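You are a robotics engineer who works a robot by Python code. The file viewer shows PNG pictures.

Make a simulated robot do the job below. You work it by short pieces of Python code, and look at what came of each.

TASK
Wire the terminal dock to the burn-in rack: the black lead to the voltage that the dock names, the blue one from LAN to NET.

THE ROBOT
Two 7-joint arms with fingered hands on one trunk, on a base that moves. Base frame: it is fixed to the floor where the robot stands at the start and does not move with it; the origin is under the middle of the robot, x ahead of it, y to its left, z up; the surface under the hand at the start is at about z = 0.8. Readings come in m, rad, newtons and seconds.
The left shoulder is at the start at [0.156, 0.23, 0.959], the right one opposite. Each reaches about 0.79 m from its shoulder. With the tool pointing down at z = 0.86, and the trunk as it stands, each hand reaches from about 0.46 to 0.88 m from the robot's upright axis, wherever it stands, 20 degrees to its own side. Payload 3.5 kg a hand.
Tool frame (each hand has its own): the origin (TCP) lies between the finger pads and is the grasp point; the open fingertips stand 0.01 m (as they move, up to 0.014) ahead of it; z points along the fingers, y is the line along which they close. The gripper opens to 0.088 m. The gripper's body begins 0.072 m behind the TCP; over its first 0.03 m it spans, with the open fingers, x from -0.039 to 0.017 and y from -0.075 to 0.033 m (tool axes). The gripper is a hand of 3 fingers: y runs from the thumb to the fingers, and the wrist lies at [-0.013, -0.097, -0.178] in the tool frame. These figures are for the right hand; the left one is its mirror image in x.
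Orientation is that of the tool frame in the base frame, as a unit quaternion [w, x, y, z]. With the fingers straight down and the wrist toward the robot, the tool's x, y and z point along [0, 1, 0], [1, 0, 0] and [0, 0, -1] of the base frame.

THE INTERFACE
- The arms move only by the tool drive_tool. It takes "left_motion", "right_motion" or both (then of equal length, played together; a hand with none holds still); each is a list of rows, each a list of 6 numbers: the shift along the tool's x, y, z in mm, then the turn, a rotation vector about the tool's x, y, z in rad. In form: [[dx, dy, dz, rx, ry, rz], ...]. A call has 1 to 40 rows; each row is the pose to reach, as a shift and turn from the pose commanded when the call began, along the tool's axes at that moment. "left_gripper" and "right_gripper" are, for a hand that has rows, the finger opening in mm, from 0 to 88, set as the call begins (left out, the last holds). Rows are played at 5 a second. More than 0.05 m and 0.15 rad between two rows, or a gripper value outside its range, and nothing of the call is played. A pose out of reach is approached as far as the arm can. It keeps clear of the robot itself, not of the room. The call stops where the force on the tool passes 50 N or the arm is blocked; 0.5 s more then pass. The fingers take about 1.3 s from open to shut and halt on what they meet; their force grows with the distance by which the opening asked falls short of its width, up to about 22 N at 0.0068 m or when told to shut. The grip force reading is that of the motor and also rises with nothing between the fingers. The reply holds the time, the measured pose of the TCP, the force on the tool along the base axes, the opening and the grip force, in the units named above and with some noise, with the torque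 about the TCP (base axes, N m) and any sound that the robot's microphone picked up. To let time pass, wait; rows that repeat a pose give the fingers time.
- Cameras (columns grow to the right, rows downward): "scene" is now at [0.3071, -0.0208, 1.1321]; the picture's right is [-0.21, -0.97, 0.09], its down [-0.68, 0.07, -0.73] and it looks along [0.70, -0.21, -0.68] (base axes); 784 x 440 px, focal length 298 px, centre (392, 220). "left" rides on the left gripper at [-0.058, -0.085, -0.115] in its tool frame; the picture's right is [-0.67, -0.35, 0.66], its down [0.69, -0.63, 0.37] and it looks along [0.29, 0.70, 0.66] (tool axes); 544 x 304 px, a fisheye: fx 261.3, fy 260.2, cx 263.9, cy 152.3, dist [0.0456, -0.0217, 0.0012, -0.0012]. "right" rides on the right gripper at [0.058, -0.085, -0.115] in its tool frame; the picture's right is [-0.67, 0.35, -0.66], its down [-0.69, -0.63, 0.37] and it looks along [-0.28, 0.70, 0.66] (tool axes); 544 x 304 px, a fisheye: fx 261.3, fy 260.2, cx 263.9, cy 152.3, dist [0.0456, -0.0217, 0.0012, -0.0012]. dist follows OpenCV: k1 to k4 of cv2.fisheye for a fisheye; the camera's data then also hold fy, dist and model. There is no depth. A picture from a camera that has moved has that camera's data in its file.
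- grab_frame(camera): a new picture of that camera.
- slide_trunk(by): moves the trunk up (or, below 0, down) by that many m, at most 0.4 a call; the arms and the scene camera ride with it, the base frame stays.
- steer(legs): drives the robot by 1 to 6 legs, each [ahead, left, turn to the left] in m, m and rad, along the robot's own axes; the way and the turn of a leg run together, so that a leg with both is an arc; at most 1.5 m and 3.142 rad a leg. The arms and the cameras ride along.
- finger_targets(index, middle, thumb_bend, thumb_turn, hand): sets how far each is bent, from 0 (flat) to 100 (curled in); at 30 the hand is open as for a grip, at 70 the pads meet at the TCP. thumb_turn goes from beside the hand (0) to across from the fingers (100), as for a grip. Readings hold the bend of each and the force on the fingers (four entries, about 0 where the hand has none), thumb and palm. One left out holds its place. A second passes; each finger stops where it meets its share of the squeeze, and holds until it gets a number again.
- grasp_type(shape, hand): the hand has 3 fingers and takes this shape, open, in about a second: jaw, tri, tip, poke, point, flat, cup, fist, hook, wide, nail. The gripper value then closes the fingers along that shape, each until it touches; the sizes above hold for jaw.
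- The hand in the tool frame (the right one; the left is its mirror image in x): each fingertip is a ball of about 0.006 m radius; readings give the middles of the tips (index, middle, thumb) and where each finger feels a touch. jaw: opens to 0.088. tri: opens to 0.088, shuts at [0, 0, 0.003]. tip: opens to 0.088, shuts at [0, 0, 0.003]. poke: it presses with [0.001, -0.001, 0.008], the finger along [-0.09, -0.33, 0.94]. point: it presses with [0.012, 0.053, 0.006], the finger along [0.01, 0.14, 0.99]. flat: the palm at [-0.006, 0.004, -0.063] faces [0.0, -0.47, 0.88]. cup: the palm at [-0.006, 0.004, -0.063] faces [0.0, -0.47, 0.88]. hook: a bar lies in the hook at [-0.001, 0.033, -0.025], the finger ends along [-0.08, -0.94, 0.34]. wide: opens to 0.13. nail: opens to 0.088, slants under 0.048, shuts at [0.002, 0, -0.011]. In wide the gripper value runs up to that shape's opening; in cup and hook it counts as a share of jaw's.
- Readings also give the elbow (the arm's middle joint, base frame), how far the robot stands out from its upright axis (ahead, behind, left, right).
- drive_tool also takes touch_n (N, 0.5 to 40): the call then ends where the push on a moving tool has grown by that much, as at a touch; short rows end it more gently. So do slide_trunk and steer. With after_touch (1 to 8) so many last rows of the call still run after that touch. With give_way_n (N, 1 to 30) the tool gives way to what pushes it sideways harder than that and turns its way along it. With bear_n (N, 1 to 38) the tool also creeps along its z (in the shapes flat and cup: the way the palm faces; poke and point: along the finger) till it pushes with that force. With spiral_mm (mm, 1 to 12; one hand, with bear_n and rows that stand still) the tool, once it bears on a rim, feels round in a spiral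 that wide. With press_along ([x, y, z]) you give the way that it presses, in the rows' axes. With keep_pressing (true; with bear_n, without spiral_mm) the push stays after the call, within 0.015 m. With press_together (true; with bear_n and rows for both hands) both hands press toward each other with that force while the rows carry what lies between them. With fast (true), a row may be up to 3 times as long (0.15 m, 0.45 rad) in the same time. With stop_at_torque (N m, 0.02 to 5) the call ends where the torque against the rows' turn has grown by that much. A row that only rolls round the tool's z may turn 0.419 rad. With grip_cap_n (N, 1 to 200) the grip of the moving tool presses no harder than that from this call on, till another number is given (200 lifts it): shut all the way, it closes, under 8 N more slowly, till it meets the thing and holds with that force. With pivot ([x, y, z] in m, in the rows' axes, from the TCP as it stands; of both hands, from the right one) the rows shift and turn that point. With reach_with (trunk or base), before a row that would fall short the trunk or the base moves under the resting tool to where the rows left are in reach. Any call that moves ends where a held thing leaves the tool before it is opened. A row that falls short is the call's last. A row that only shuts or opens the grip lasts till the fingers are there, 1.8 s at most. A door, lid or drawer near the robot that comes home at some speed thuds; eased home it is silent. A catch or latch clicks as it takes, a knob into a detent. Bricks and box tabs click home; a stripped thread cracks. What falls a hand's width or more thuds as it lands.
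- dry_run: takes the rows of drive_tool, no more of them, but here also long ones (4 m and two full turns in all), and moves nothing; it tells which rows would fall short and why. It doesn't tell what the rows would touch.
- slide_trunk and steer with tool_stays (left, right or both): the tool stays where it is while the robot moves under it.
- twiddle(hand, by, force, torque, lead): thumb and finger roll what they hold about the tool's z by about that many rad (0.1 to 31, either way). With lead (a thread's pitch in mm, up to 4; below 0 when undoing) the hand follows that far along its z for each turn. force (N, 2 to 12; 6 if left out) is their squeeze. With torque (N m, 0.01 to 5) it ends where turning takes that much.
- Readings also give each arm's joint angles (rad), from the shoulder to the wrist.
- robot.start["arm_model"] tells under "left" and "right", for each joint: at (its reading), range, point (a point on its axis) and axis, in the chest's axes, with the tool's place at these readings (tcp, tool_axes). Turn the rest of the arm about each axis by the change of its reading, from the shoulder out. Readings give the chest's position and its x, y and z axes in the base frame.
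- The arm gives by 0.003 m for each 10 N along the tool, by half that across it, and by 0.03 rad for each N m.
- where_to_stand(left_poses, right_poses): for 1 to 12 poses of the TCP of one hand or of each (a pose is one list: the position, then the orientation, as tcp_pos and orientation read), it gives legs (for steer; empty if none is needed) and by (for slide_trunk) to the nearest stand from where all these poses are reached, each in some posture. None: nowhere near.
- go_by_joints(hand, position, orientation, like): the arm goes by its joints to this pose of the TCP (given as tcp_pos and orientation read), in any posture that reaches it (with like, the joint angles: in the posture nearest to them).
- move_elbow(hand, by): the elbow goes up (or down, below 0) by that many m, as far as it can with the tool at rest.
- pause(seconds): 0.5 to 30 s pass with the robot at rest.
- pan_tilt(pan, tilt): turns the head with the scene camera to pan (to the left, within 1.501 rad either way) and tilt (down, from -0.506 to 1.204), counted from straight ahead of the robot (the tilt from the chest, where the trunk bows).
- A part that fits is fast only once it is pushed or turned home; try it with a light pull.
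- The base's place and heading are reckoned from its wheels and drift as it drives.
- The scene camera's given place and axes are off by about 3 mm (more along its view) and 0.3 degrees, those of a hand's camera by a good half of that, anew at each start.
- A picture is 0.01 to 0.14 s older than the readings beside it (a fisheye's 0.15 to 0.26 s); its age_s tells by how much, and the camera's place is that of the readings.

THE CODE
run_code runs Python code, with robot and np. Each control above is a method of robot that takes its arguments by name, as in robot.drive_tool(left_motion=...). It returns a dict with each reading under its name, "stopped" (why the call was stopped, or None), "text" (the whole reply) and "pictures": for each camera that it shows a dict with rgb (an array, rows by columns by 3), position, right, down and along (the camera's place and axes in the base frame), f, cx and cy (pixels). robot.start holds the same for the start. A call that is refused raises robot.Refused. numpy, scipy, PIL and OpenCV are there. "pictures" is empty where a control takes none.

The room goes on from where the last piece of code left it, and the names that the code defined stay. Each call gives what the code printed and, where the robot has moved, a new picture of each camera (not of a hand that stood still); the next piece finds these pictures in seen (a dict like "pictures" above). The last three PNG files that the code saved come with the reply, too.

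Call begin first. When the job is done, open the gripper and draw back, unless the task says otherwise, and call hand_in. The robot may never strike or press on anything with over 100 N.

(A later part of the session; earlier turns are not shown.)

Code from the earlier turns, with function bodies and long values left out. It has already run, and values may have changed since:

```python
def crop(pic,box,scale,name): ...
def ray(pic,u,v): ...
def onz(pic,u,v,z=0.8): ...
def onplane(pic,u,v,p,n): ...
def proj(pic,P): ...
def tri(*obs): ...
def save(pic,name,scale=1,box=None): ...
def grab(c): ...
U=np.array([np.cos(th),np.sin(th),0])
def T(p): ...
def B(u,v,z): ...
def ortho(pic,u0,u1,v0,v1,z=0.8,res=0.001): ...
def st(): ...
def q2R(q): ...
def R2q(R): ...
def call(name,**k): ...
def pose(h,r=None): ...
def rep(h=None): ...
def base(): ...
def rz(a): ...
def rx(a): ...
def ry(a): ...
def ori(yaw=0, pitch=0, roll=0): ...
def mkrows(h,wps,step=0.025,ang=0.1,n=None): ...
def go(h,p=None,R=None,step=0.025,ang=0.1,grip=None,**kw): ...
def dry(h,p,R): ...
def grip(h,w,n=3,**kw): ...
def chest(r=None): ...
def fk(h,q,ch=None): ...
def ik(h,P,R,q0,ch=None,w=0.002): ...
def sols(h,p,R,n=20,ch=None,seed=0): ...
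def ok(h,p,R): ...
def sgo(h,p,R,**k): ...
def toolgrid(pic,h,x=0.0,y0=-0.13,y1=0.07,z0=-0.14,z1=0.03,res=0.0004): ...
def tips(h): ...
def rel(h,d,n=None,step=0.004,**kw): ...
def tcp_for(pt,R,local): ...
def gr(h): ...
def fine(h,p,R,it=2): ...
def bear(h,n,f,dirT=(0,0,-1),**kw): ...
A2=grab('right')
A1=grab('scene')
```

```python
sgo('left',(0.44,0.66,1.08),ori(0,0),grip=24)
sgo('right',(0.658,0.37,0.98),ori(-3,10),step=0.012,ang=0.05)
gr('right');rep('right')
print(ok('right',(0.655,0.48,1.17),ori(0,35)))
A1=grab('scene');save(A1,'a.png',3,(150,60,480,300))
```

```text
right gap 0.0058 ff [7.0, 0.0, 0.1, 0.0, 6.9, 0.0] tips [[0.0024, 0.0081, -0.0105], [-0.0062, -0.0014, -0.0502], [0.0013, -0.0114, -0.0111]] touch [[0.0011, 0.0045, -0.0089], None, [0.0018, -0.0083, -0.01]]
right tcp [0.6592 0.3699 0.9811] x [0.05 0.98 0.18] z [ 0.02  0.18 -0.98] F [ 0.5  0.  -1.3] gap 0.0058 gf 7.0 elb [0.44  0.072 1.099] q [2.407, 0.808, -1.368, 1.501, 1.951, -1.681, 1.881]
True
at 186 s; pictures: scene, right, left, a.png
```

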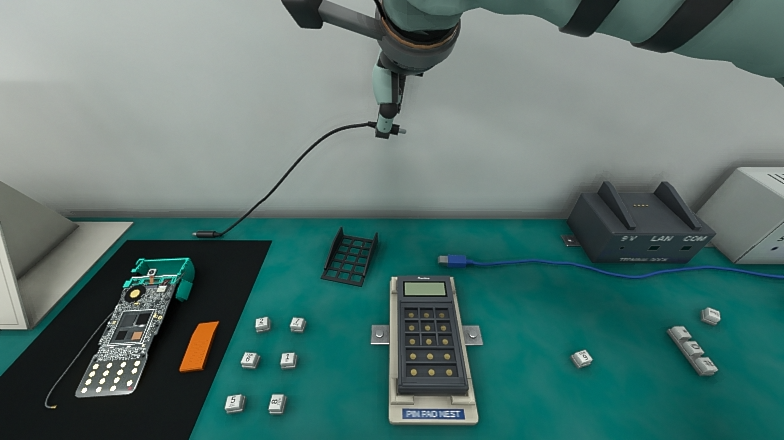

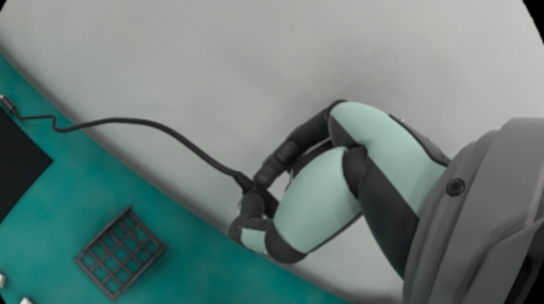

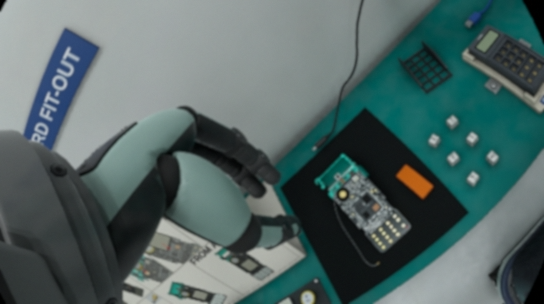

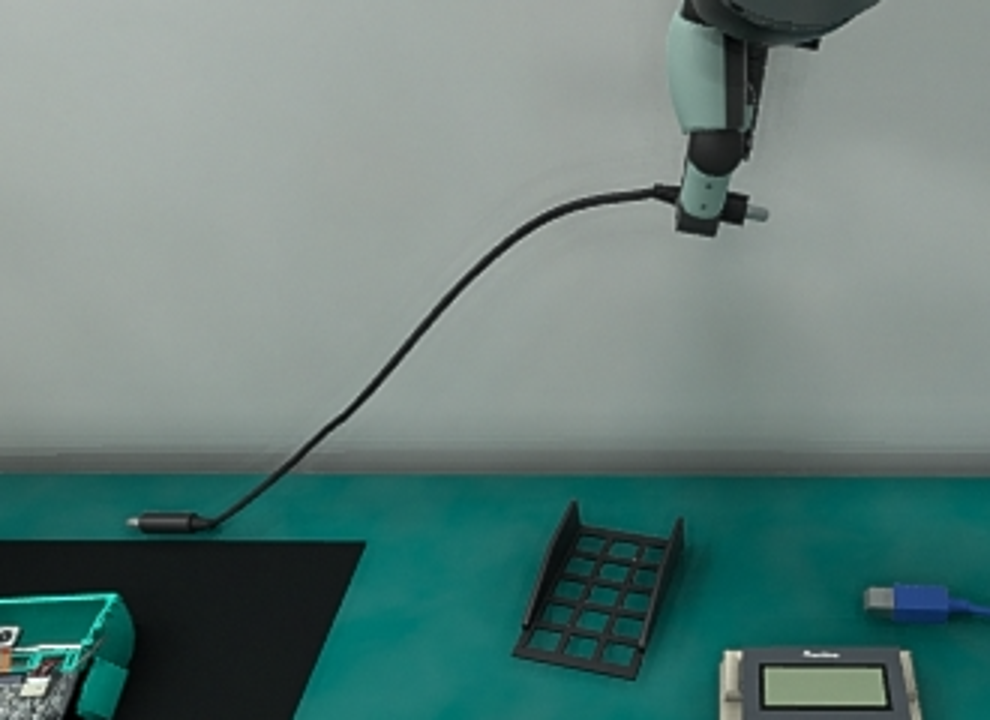

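```python
sgo('right',(0.655,0.39,1.04),ori(0,-10),step=0.012,ang=0.05)
gr('right');rep('right')
print(ok('right',(0.645,0.42,1.16),ori(0,-22)))
call('pan_tilt',pan=0.1,tilt=0.05)
```

```text
right gap 0.0061 ff [6.9, 0.0, 0.0, 0.1, 6.8, 0.0] tips [[0.0028, 0.0073, -0.0108], [-0.0062, -0.0014, -0.0502], [0.0013, -0.0114, -0.0111]] touch [[0.0017, 0.003, -0.0096], None, [0.0028, -0.0077, -0.0102]]
right tcp [0.6543 0.3896 1.0399] x [-0.    0.98 -0.17] z [-0.   -0.17 -0.98] F [ 0.6 -0.3  0.4] gap 0.0061 gf 6.5 elb [0.423 0.166 1.138] q [2.599, 0.527, -1.442, 1.07, 2.173, -2.039, 1.681]
right hand would fall short: row 3, 4 (row 3: the arm would meet the robot's body; short by 0.031 m and 0.052 rad; no clear posture reaches the last pose from here; it does with the base 0.071 m ahead and 0.071 to the left; it does with the tool turned by [0.262, -0.436, 0.14] rad about the base axes; with reach_with the robot looks for a place from which the rows are in reach)
right fingertips at the last pose, as now bent (base frame): [[0.746, 0.224, 1.169], [0.74, 0.232, 1.209], [0.727, 0.22
False
at 189 s; pictures: scene, right
```

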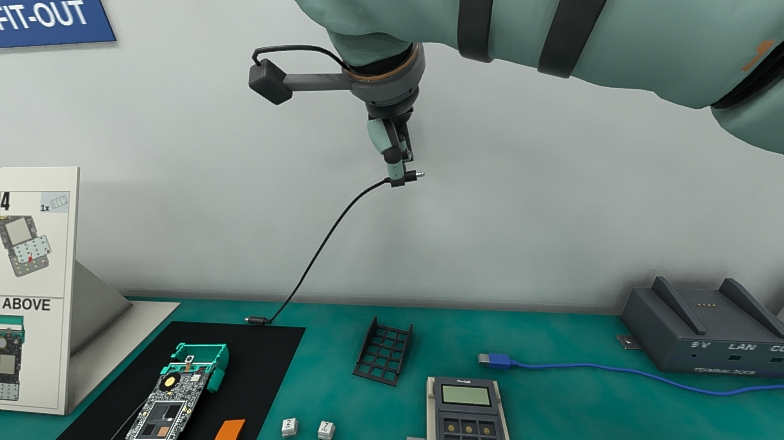

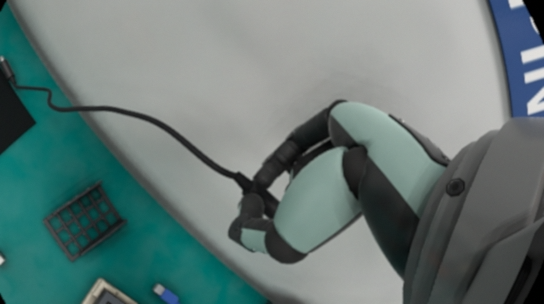

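```python
call('steer',legs=[[-0.01,0.06,0]])
rep();base()
call('slide_trunk',by=0.08)
rep();base();gr('right')
A1=grab('scene');save(A1,'a.png',1)
call('slide_trunk',by=0.07)
rep();base();gr('right')
```

```text
left tcp [0.4315 0.7203 1.0787] x [-0.  1. -0.] z [-0. -0. -1.] F [ 0.  -0.8 -0.4] gap 0.0239 gf 0.0 elb [0.231 0.924 1.072] q [2.457, 1.838, -0.941, 2.075, 2.796, -2.374, 1.772]
right tcp [0.6443 0.4505 1.0392] x [ 0.    0.98 -0.17] z [-0.01 -0.17 -0.98] F [ 0.9 -0.2  0.2] gap 0.0061 gf 6.6 elb [0.412 0.224 1.137] q [2.599, 0.529, -1.442, 1.073, 2.173, -2.039, 1.681]
base [0.0147 0.4169] -0.2 out [0.675, 0.261, 0.572, 0.291] trunk [-0.052, 0.403]
left tcp [0.4329 0.7199 1.1577] x [ 0.    1.   -0.01] z [-0.01 -0.01 -1.  ] F [ 0.4 -0.2 -0.4] gap 0.0239 gf 0.1 elb [0.196 0.923 1.166] q [1.955, 1.772, -0.726, 2.044, 2.583, -2.183, 1.609]
right tcp [0.6469 0.4506 1.1183] x [ 0.    0.98 -0.18] z [-0.   -0.18 -0.98] F [-0.1  0.5  1. ] gap 0.0062 gf 6.9 elb [0.39  0.248 1.201] q [2.318, 0.398, -1.267, 0.876, 1.963, -2.028, 1.55]
base [0.0146 0.4168] -0.2 out [0.677, 0.261, 0.574, 0.297] trunk [-0.132, 0.323]
right gap 0.0062 ff [6.9, 0.1, 0.0, 0.1, 6.6, 0.1] tips [[0.0028, 0.0073, -0.0108], [-0.0062, -0.0014, -0.0502], [0.0013, -0.0114, -0.0111]] touch [[0.002, 0.0039, -0.0107], None, [0.0018, -0.0084, -0.0101]]
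left tcp [0.4305 0.7211 1.2278] x [ 0.  1. -0.] z [-0.01 -0.   -1.  ] F [0.3 0.7 0.1] gap 0.0239 gf 0.0 elb [0.182 0.917 1.248] q [1.822, 1.702, -0.782, 2.002, 2.454, -2.079, 1.522]
right tcp [0.6462 0.4499 1.1876] x [ 0.    0.98 -0.17] z [-0.   -0.17 -0.98] F [-0.6  0.4  0. ] gap 0.0056 gf 3.1 elb [0.362 0.279 1.246] q [2.105, 0.213, -0.88, 0.628, 1.587, -2.075, 1.384]
base [0.0145 0.4168] -0.2 out [0.676, 0.261, 0.571, 0.305] trunk [-0.202, 0.253]
right gap 0.0056 ff [3.3, 0.0, 0.0, 0.1, 3.3, 0.1] tips [[0.0031, 0.0082, -0.0101], [-0.0068, -0.0022, -0.0479], [0.0013, -0.0114, -0.0111]] touch [[0.0028, 0.0051, -0.0096], None, [0.0017, -0.0064, -0.0103]]
at 194 s; pictures: scene, right, left, a.png
```

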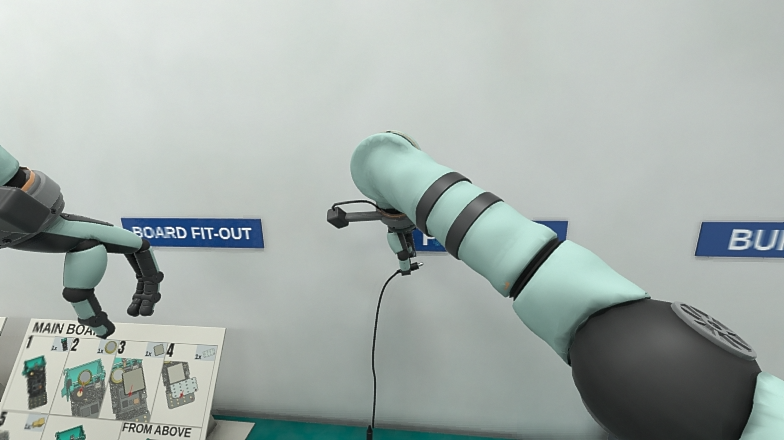

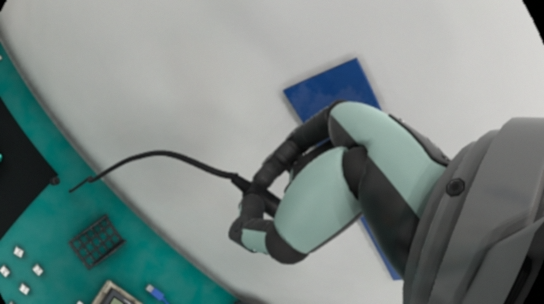

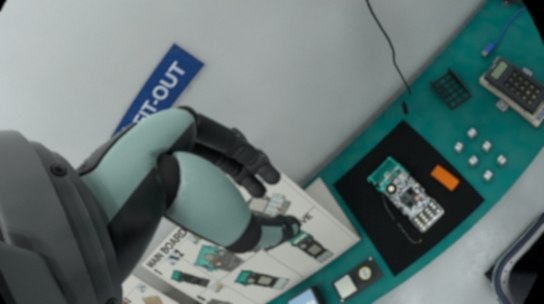

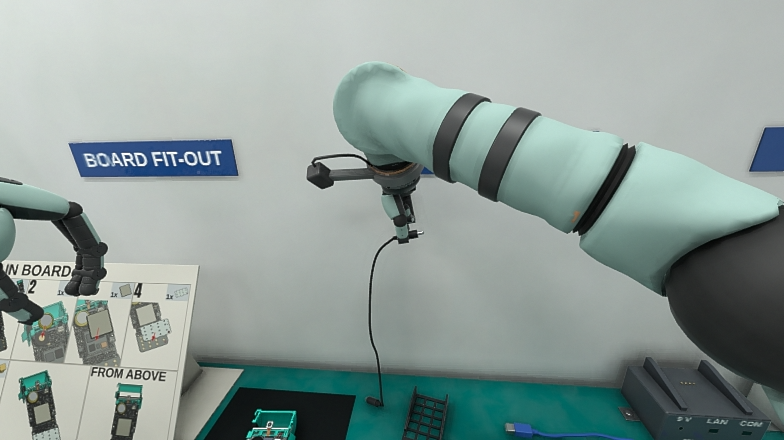

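```python
Ls,Rs=seen['left'],seen['right']
p,e=tri((Ls,407,114),(Rs,70,191));print(T(p),e)
grip('right',0,3,grip_cap_n=7);gr('right')
call('pan_tilt',pan=0.0,tilt=0.5)
A1=grab('scene');save(A1,'a.png',3,(250,40,500,400))
A2=grab('right');save(A2,'c.png',5,(170,130,330,260))
```

```text
[0.6639 0.5235 0.7928] [8.8, 8.8]
right gap 0.0056 ff [3.2, 0.0, 0.0, 0.0, 3.1, 0.1] tips [[0.0031, 0.0082, -0.0101], [-0.0077, -0.0019, -0.0459], [0.0013, -0.0114, -0.0111]] touch [[0.0023, 0.0038, -0.0097], None, [0.0014, -0.0073, -0.01]]
at 200 s; pictures: scene, a.png, c.png
```

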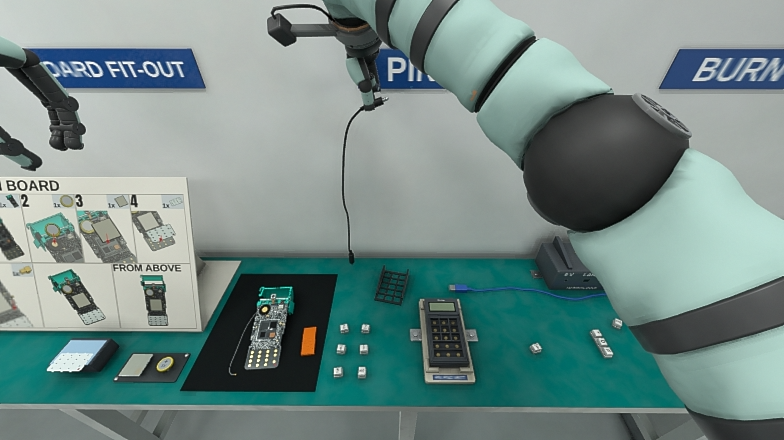

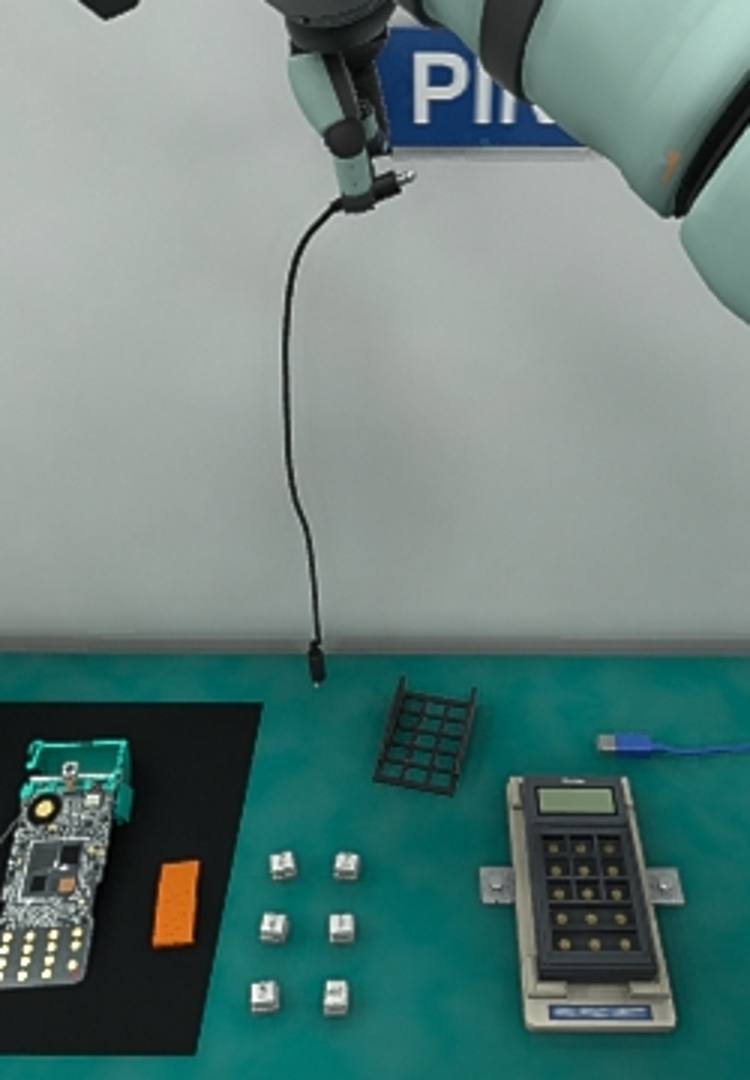

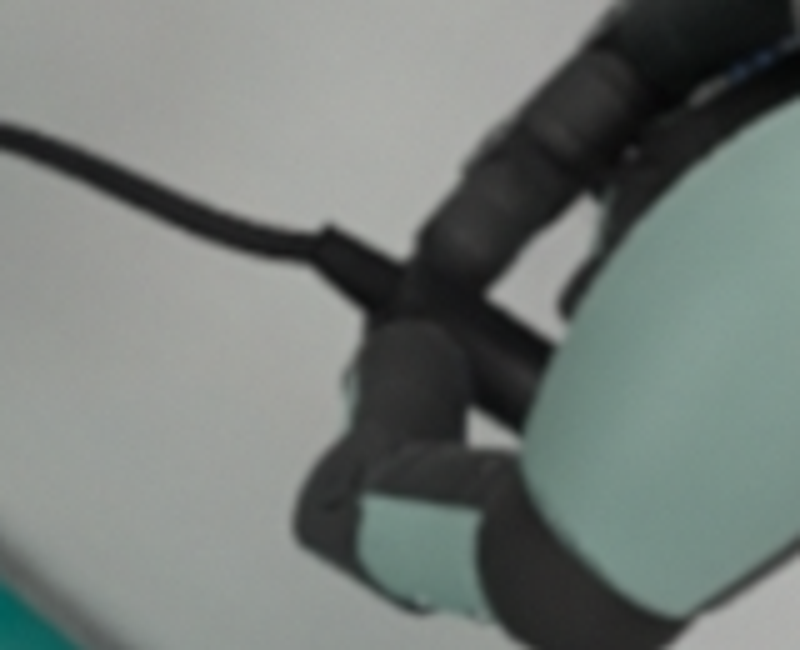

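```python
print(T(onplane(A1,355.7,268.7,B(0.655,0,0),U)))
call('slide_trunk',by=0.04)
A1=grab('scene');A3=grab('left');save(A1,'a.png',3,(250,40,500,400));save(A3,'b.png',2)
rep();gr('right')
```

```text
[0.655  0.5003 0.8268]
left tcp [0.432  0.7199 1.2675] x [0. 1. 0.] z [-0.01  0.   -1.  ] F [ 0.1 -0.3 -0.1] gap 0.0239 gf 0.1 elb [0.173 0.916 1.293] q [1.78, 1.655, -0.813, 1.969, 2.41, -2.059, 1.497]
right tcp [0.6466 0.4489 1.2274] x [ 0.    0.99 -0.17] z [-0.01 -0.17 -0.99] F [ 0.6  0.1 -0.3] gap 0.0059 gf 2.7 elb [0.341 0.31  1.28 ] q [2.046, 0.061, -0.438, 0.433, 1.115, -2.046, 1.204]
right gap 0.0059 ff [4.2, 0.0, 0.0, 0.0, 4.4, 0.0] tips [[0.0031, 0.0082, -0.0101], [-0.0074, -0.0022, -0.0477], [0.0013, -0.0114, -0.0111]] touch [[0.0035, 0.0038, -0.0106], None, [0.0018, -0.0067, -0.0106]]
at 204 s; pictures: scene, right, left, a.png, b.png
```

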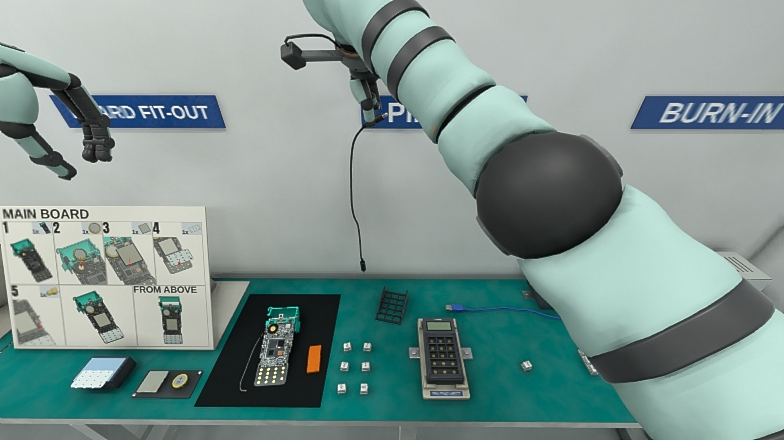

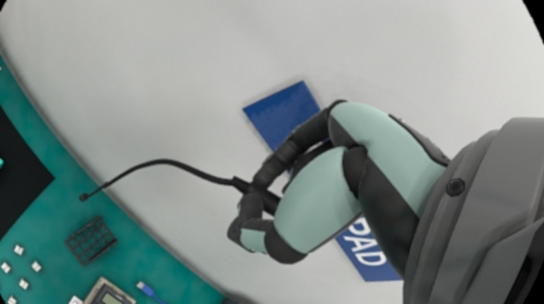

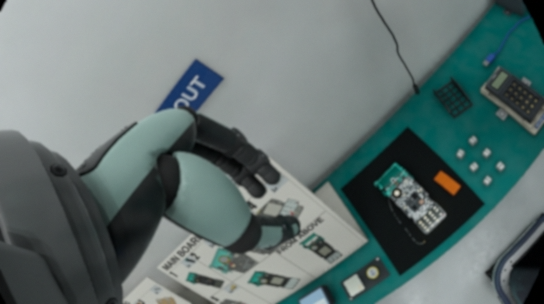

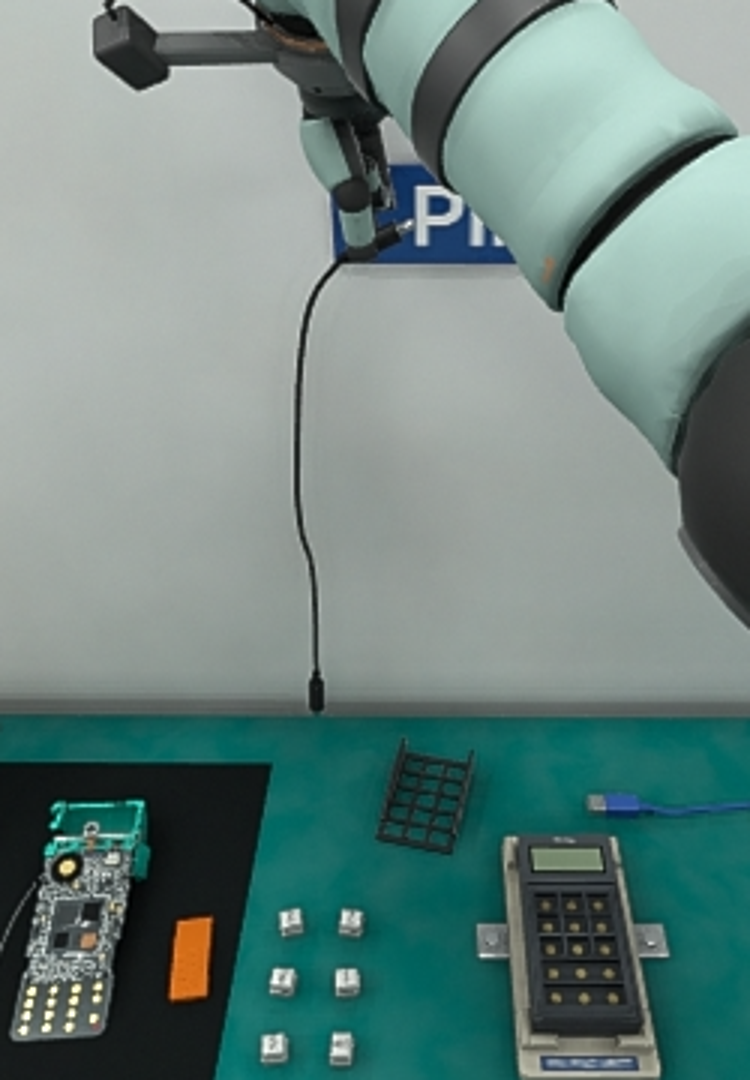

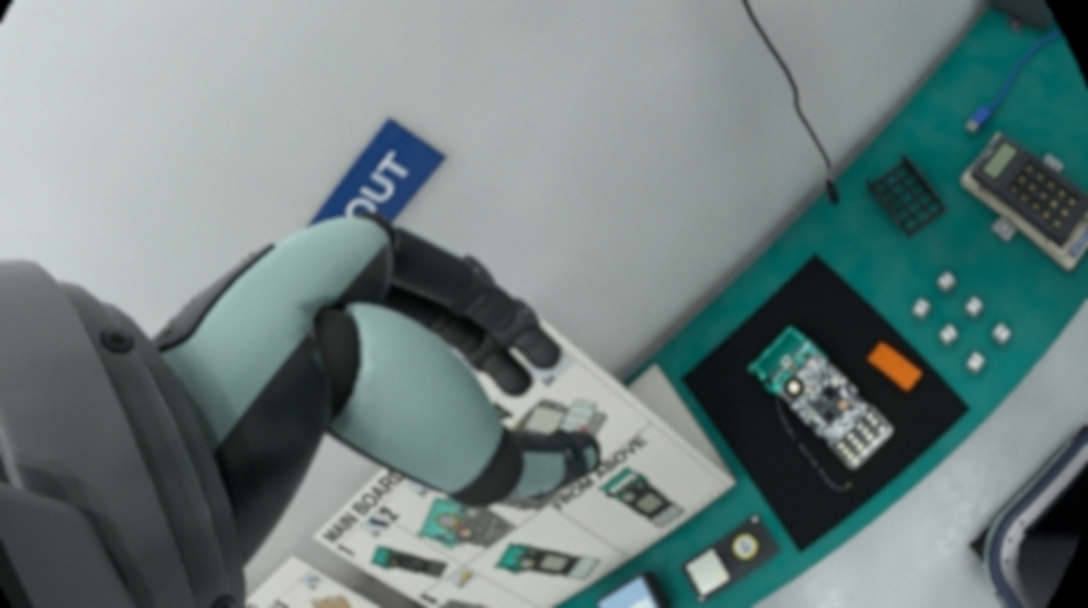

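```python
call('steer',legs=[[0.0,-0.275,0.003]])
rep();base();gr('right')
p=T(pose('right')[0])
sgo('right',(0.57,p[1],1.21),ori(0,-10),step=0.008)
gr('right');rep('right')
A1=grab('scene');A3=grab('left');save(A1,'a.png',3,(250,40,500,400));save(A3,'b.png',2)
```

```text
left tcp [0.4299 0.444  1.2694] x [0. 1. 0.] z [-0.  0. -1.] F [ 0.2 -0.3 -0.3] gap 0.0239 gf 0.0 elb [0.175 0.636 1.293] q [1.778, 1.658, -0.812, 1.97, 2.41, -2.058, 1.496]
right tcp [0.645  0.1724 1.2306] x [-0.    0.98 -0.17] z [-0.   -0.17 -0.98] F [-0.1 -0.  -0.5] gap 0.0059 gf 2.8 elb [0.342 0.034 1.282] q [2.049, 0.061, -0.44, 0.433, 1.117, -2.047, 1.206]
base [0.013 0.14 ] 0.2 out [0.675, 0.262, 0.567, 0.311] trunk [-0.242, 0.213]
right gap 0.0059 ff [3.0, 0.0, 0.1, 0.2, 3.1, 0.1] tips [[0.0031, 0.0082, -0.0101], [-0.0068, -0.0023, -0.0463], [0.0013, -0.0114, -0.0111]] touch [[0.0018, 0.0045, -0.0087], None, [0.002, -0.0076, -0.0095]]
right gap 0.0062 ff [2.9, 0.0, 0.0, 0.0, 3.0, 0.1] tips [[0.0027, 0.0069, -0.0106], [-0.0067, -0.0036, -0.0449], [0.0013, -0.0114, -0.0111]] touch [[0.002, 0.0044, -0.0076], None, [0.0013, -0.007, -0.0094]]
right tcp [0.5701 0.1729 1.2091] x [ 0.    0.98 -0.17] z [ 0.   -0.17 -0.98] F [-0.2  0.4 -0.6] gap 0.0062 gf 3.2 elb [ 0.375 -0.022  1.218] q [1.798, 0.197, -0.567, 1.171, 1.77, -2.766, 2.004]
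at 212 s; pictures: scene, right, left, a.png, b.png
```

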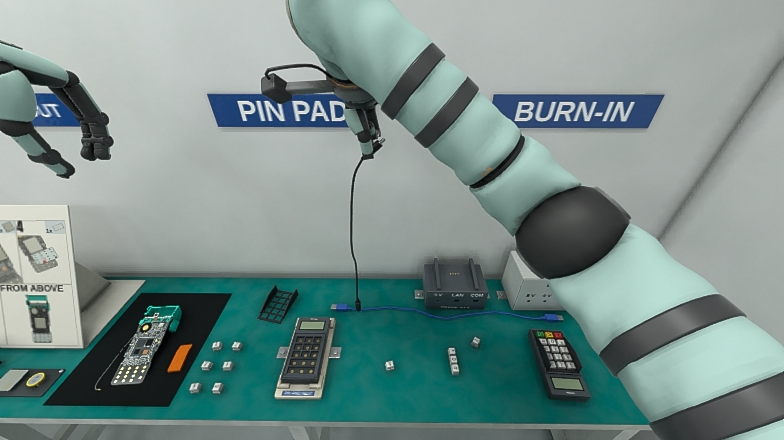

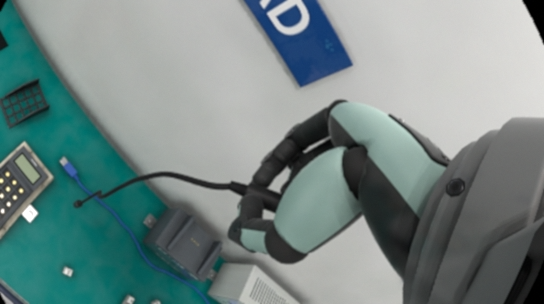

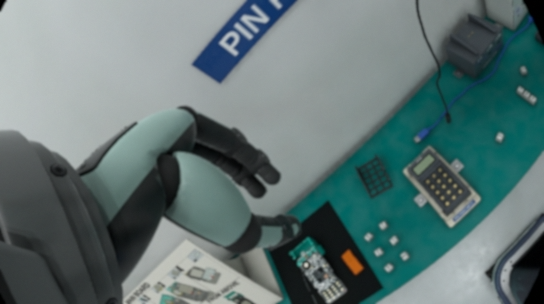

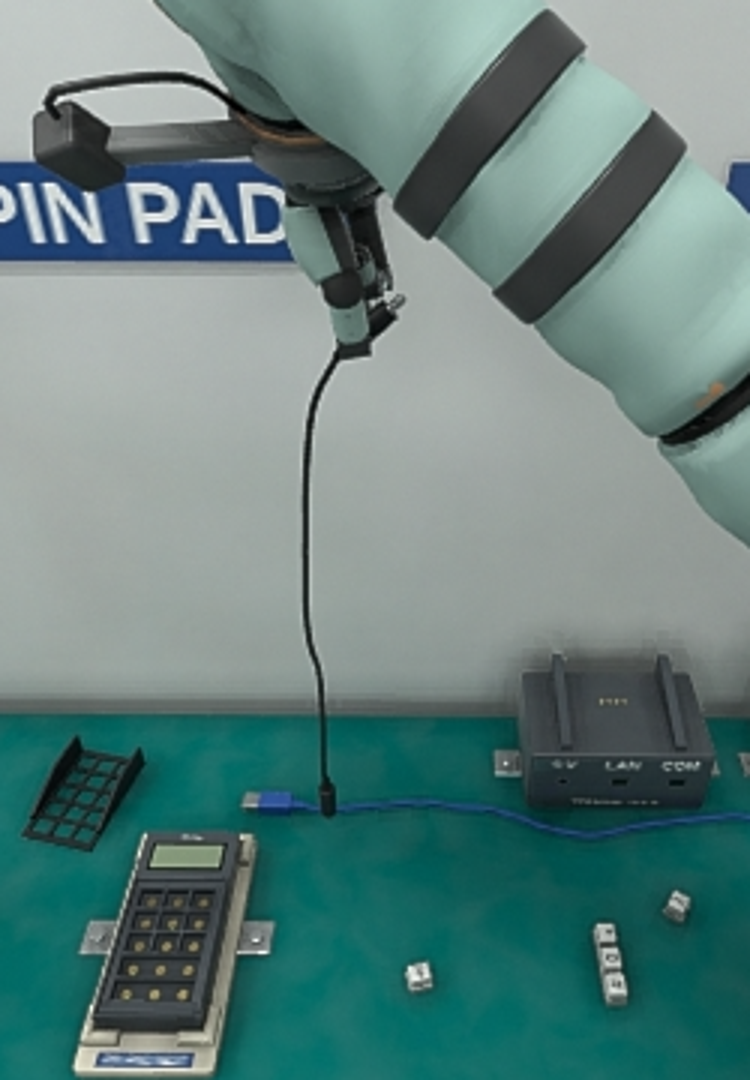

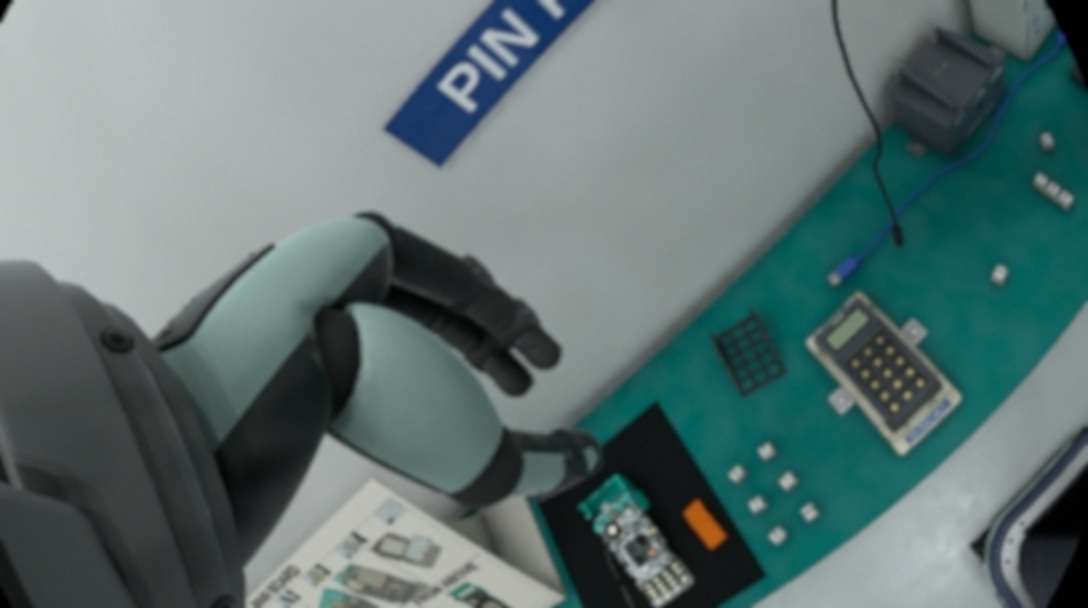

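```python
p,e=tri((A1,250+329/3,40+818/3),(A3,450,123));print(T(p),e)
sgo('right',(0.57,0.205,1.205),ori(0,-10),step=0.01)
call('slide_trunk',by=-0.045)
rep('right')
sgo('right',(0.568,0.15,1.125),ori(0,-10),step=0.008)
call('slide_trunk',by=-0.03)
sgo('right',(0.568,0.10,1.085),ori(0,-8),step=0.008)
rep('right');gr('right');base()
A1=grab('scene');save(A1,'a.png',3,(250,80,560,400))
```

```text
[0.5682 0.2127 0.846 ] [3.3, 3.3]
right tcp [0.566  0.204  1.1596] x [-0.    0.98 -0.17] z [-0.01 -0.17 -0.98] F [-0.4 -0.1  0.2] gap 0.0058 gf 3.2 elb [ 0.369 -0.033  1.253] q [2.138, 0.37, -1.143, 1.143, 1.981, -2.208, 1.873]
off by 0.0045 0.005
right tcp [0.5703 0.0996 1.0846] x [-0.    0.99 -0.14] z [-0.   -0.14 -0.99] F [-0.2  0.3  0.1] gap 0.0057 gf 3.1 elb [ 0.368 -0.161  1.248] q [2.211, 0.81, -1.438, 1.646, 1.998, -1.854, 1.852]
right gap 0.0057 ff [2.9, 0.0, 0.0, 0.0, 2.9, 0.1] tips [[0.0043, 0.0067, -0.0099], [-0.0071, -0.0032, -0.0451], [0.0022, -0.0123, -0.0109]] touch [[0.0014, 0.0037, -0.0081], None, [0.0014, -0.007, -0.01]]
base [0.0129 0.1401] 0.2 out [0.601, 0.262, 0.571, 0.357] trunk [-0.167, 0.288]
at 221 s; pictures: scene, right, left, a.png
```

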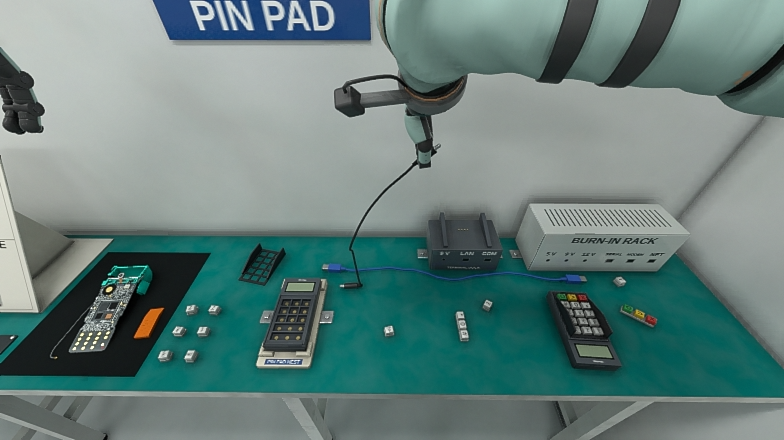

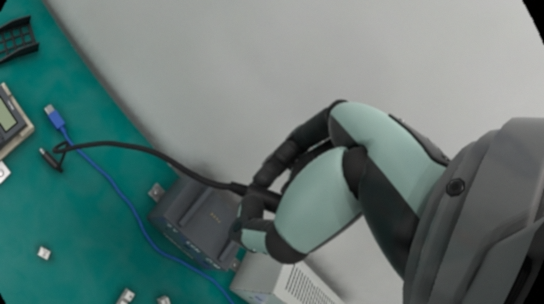

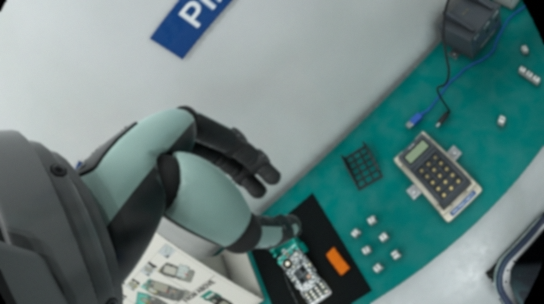

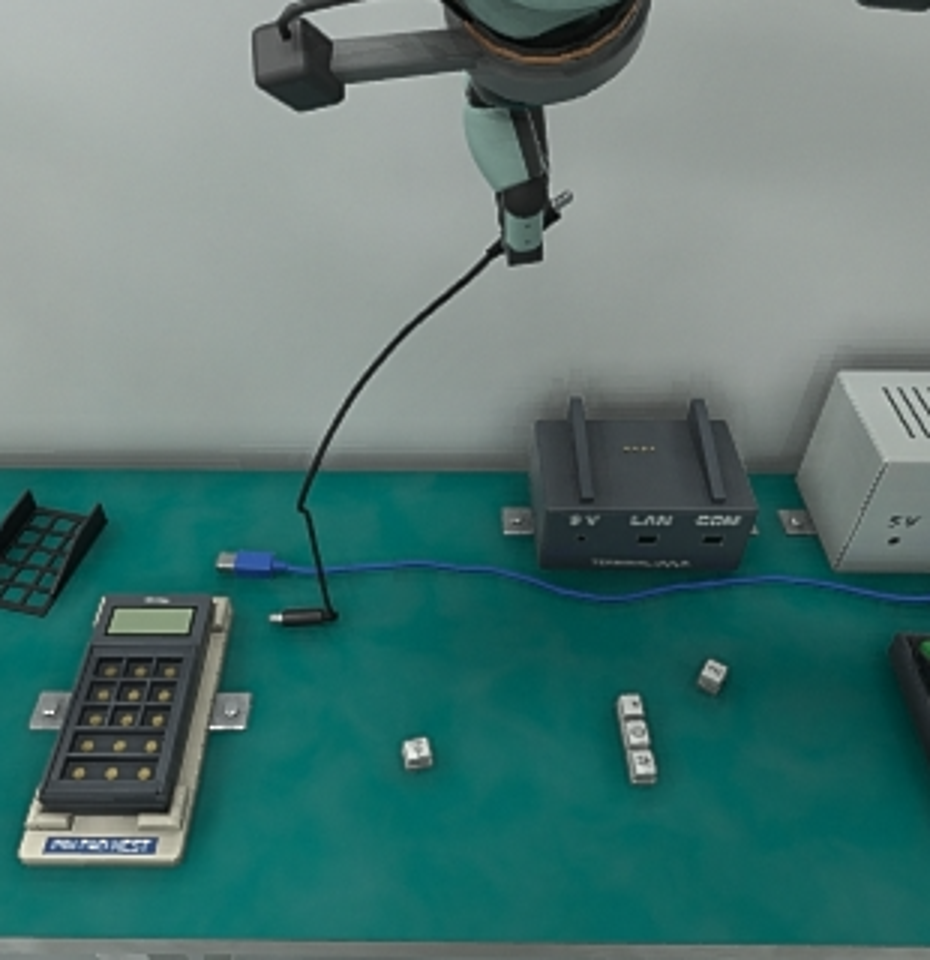

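```python
sgo('right',(0.57,0.03,1.06),ori(0,-5),step=0.01)
call('slide_trunk',by=-0.06)
sgo('right',(0.572,-0.05,0.96),ori(0,0),step=0.01)
rep('right')
call('slide_trunk',by=-0.05)
sgo('right',(0.572,-0.095,0.87),ori(0,0),step=0.01)
rep();gr('right');base()
call('pan_tilt',pan=-0.1,tilt=0.35)
A1=grab('scene');save(ortho(A1,0.42,0.72,-0.25,0.35,0.803,0.0005),'a.png')
```

```text
right tcp [ 0.5717 -0.0491  0.9593] x [-0.    1.   -0.01] z [-0.01 -0.01 -1.  ] F [-0.5  0.5 -1.2] gap 0.0064 gf 3.1 elb [ 0.326 -0.309  1.125] q [2.063, 1.388, -1.382, 2.073, 1.813, -1.574, 1.677]
left tcp [0.4301 0.4423 1.0836] x [-0.  1. -0.] z [-0. -0. -1.] F [ 0.3 -0.3  0.4] gap 0.0239 gf 0.1 elb [0.234 0.644 1.072] q [2.203, 1.813, -0.679, 2.059, 2.82, -2.423, 1.808]
right tcp [ 0.5727 -0.0933  0.8705] x [0. 1. 0.] z [ 0.  0. -1.] F [ 0.6 -0.6 -0.1] gap 0.0052 gf 3.3 elb [ 0.317 -0.348  1.029] q [1.864, 1.576, -1.126, 2.211, 1.77, -1.592, 1.632]
right gap 0.0052 ff [3.0, 0.0, 0.0, 0.1, 2.8, 0.0] tips [[0.003, 0.0068, -0.0102], [-0.0072, -0.0029, -0.0452], [0.0024, -0.0126, -0.0108]] touch [[0.0005, 0.0038, -0.0077], None, [0.0002, -0.0065, -0.008]]
base [0.013  0.1402] 0.2 out [0.601, 0.262, 0.572, 0.554] trunk [-0.057, 0.398]
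at 231 s; pictures: scene, right, left, a.png
```

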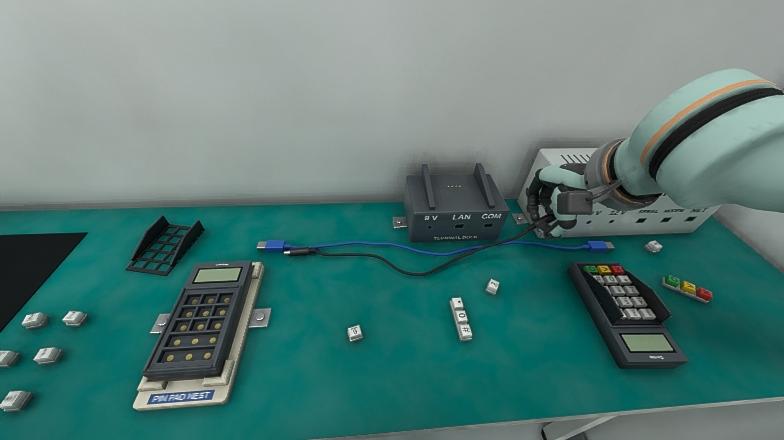

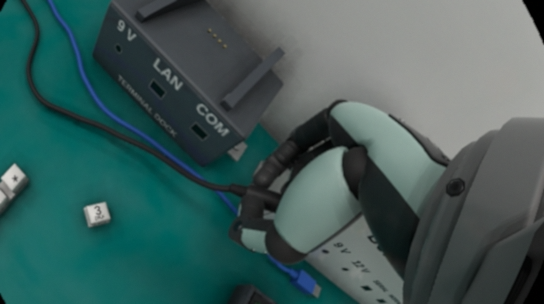

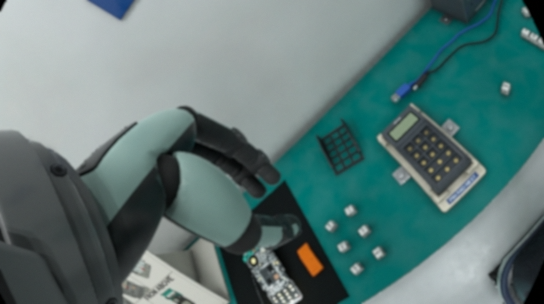

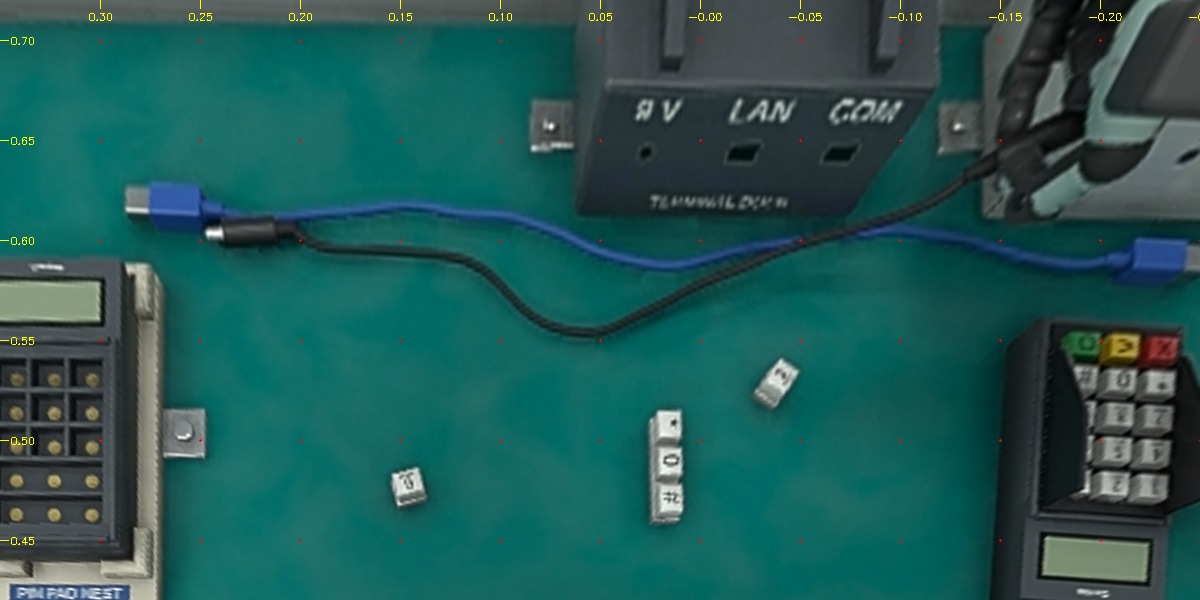

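```python
sgo('right',(0.557,-0.105,0.83),ori(0,-3),step=0.008)
r=rel('right',(0,0,-0.028),step=0.004,touch_n=4)
rep('right');gr('right')
A2=grab('right');save(A2,'b.png',3,(120,80,400,300))
```

```text
right tcp [ 0.5564 -0.1063  0.7996] x [-0.01  1.   -0.04] z [-0.   -0.04 -1.  ] F [ 0.5 -1.   2. ] gap 0.0052 gf 4.2 elb [ 0.307 -0.358  1.007] q [1.696, 1.597, -1.176, 2.32, 1.531, -1.494, 1.679]
right gap 0.0052 ff [4.0, 0.0, 0.1, 0.0, 3.9, 0.0] tips [[0.0034, 0.0077, -0.0099], [-0.0072, -0.0029, -0.0452], [0.0024, -0.0126, -0.0108]] touch [[0.0016, 0.0048, -0.0063], None, [0.0012, -0.0072, -0.0086]]
at 235 s; pictures: scene, right, b.png
```

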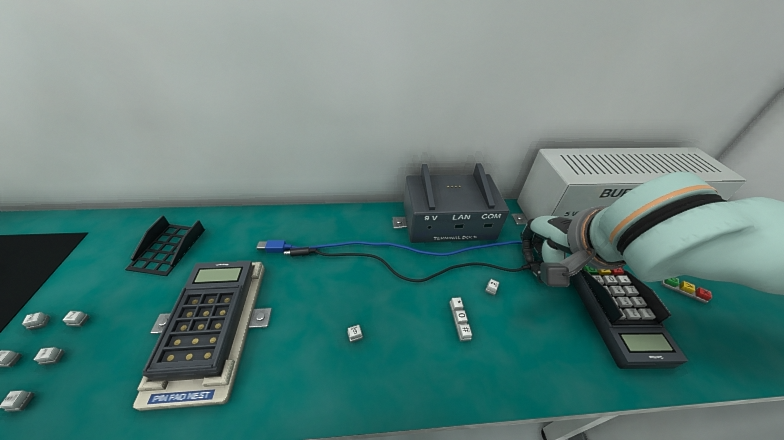

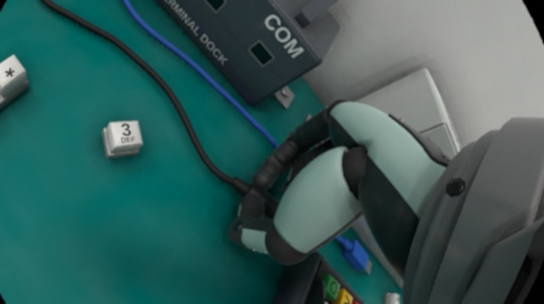

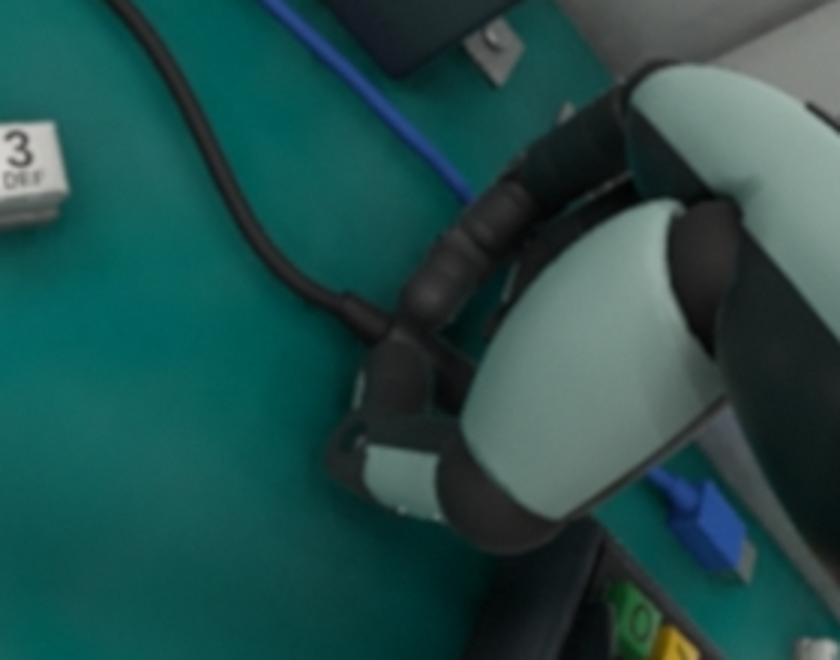

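```python
rel('right',(0,0,-0.002))
grip('right',20,6,grip_cap_n=200)
rel('right',(0,0,0.03),step=0.008)
sgo('right',(0.545,-0.115,0.865),ori(0,0),step=0.01)
call('grasp_type',shape='jaw',hand='right')
grip('right',24,7)
rep('right')
A2=grab('right')
save(ortho(A2,0.49,0.64,-0.2,0.04,0.806,0.00025),'c.png')
A1=grab('scene');save(ortho(A1,0.42,0.72,-0.25,0.35,0.803,0.0005),'a.png')
```

```text
right tcp [ 0.5445 -0.1141  0.8644] x [ 0.  1. -0.] z [ 0. -0. -1.] F [0.2 0.4 0.6] gap 0.0221 gf 0.1 elb [ 0.28  -0.367  1.033] q [1.805, 1.709, -1.086, 2.314, 1.77, -1.529, 1.595]
at 245 s; pictures: scene, right, c.png, a.png
```

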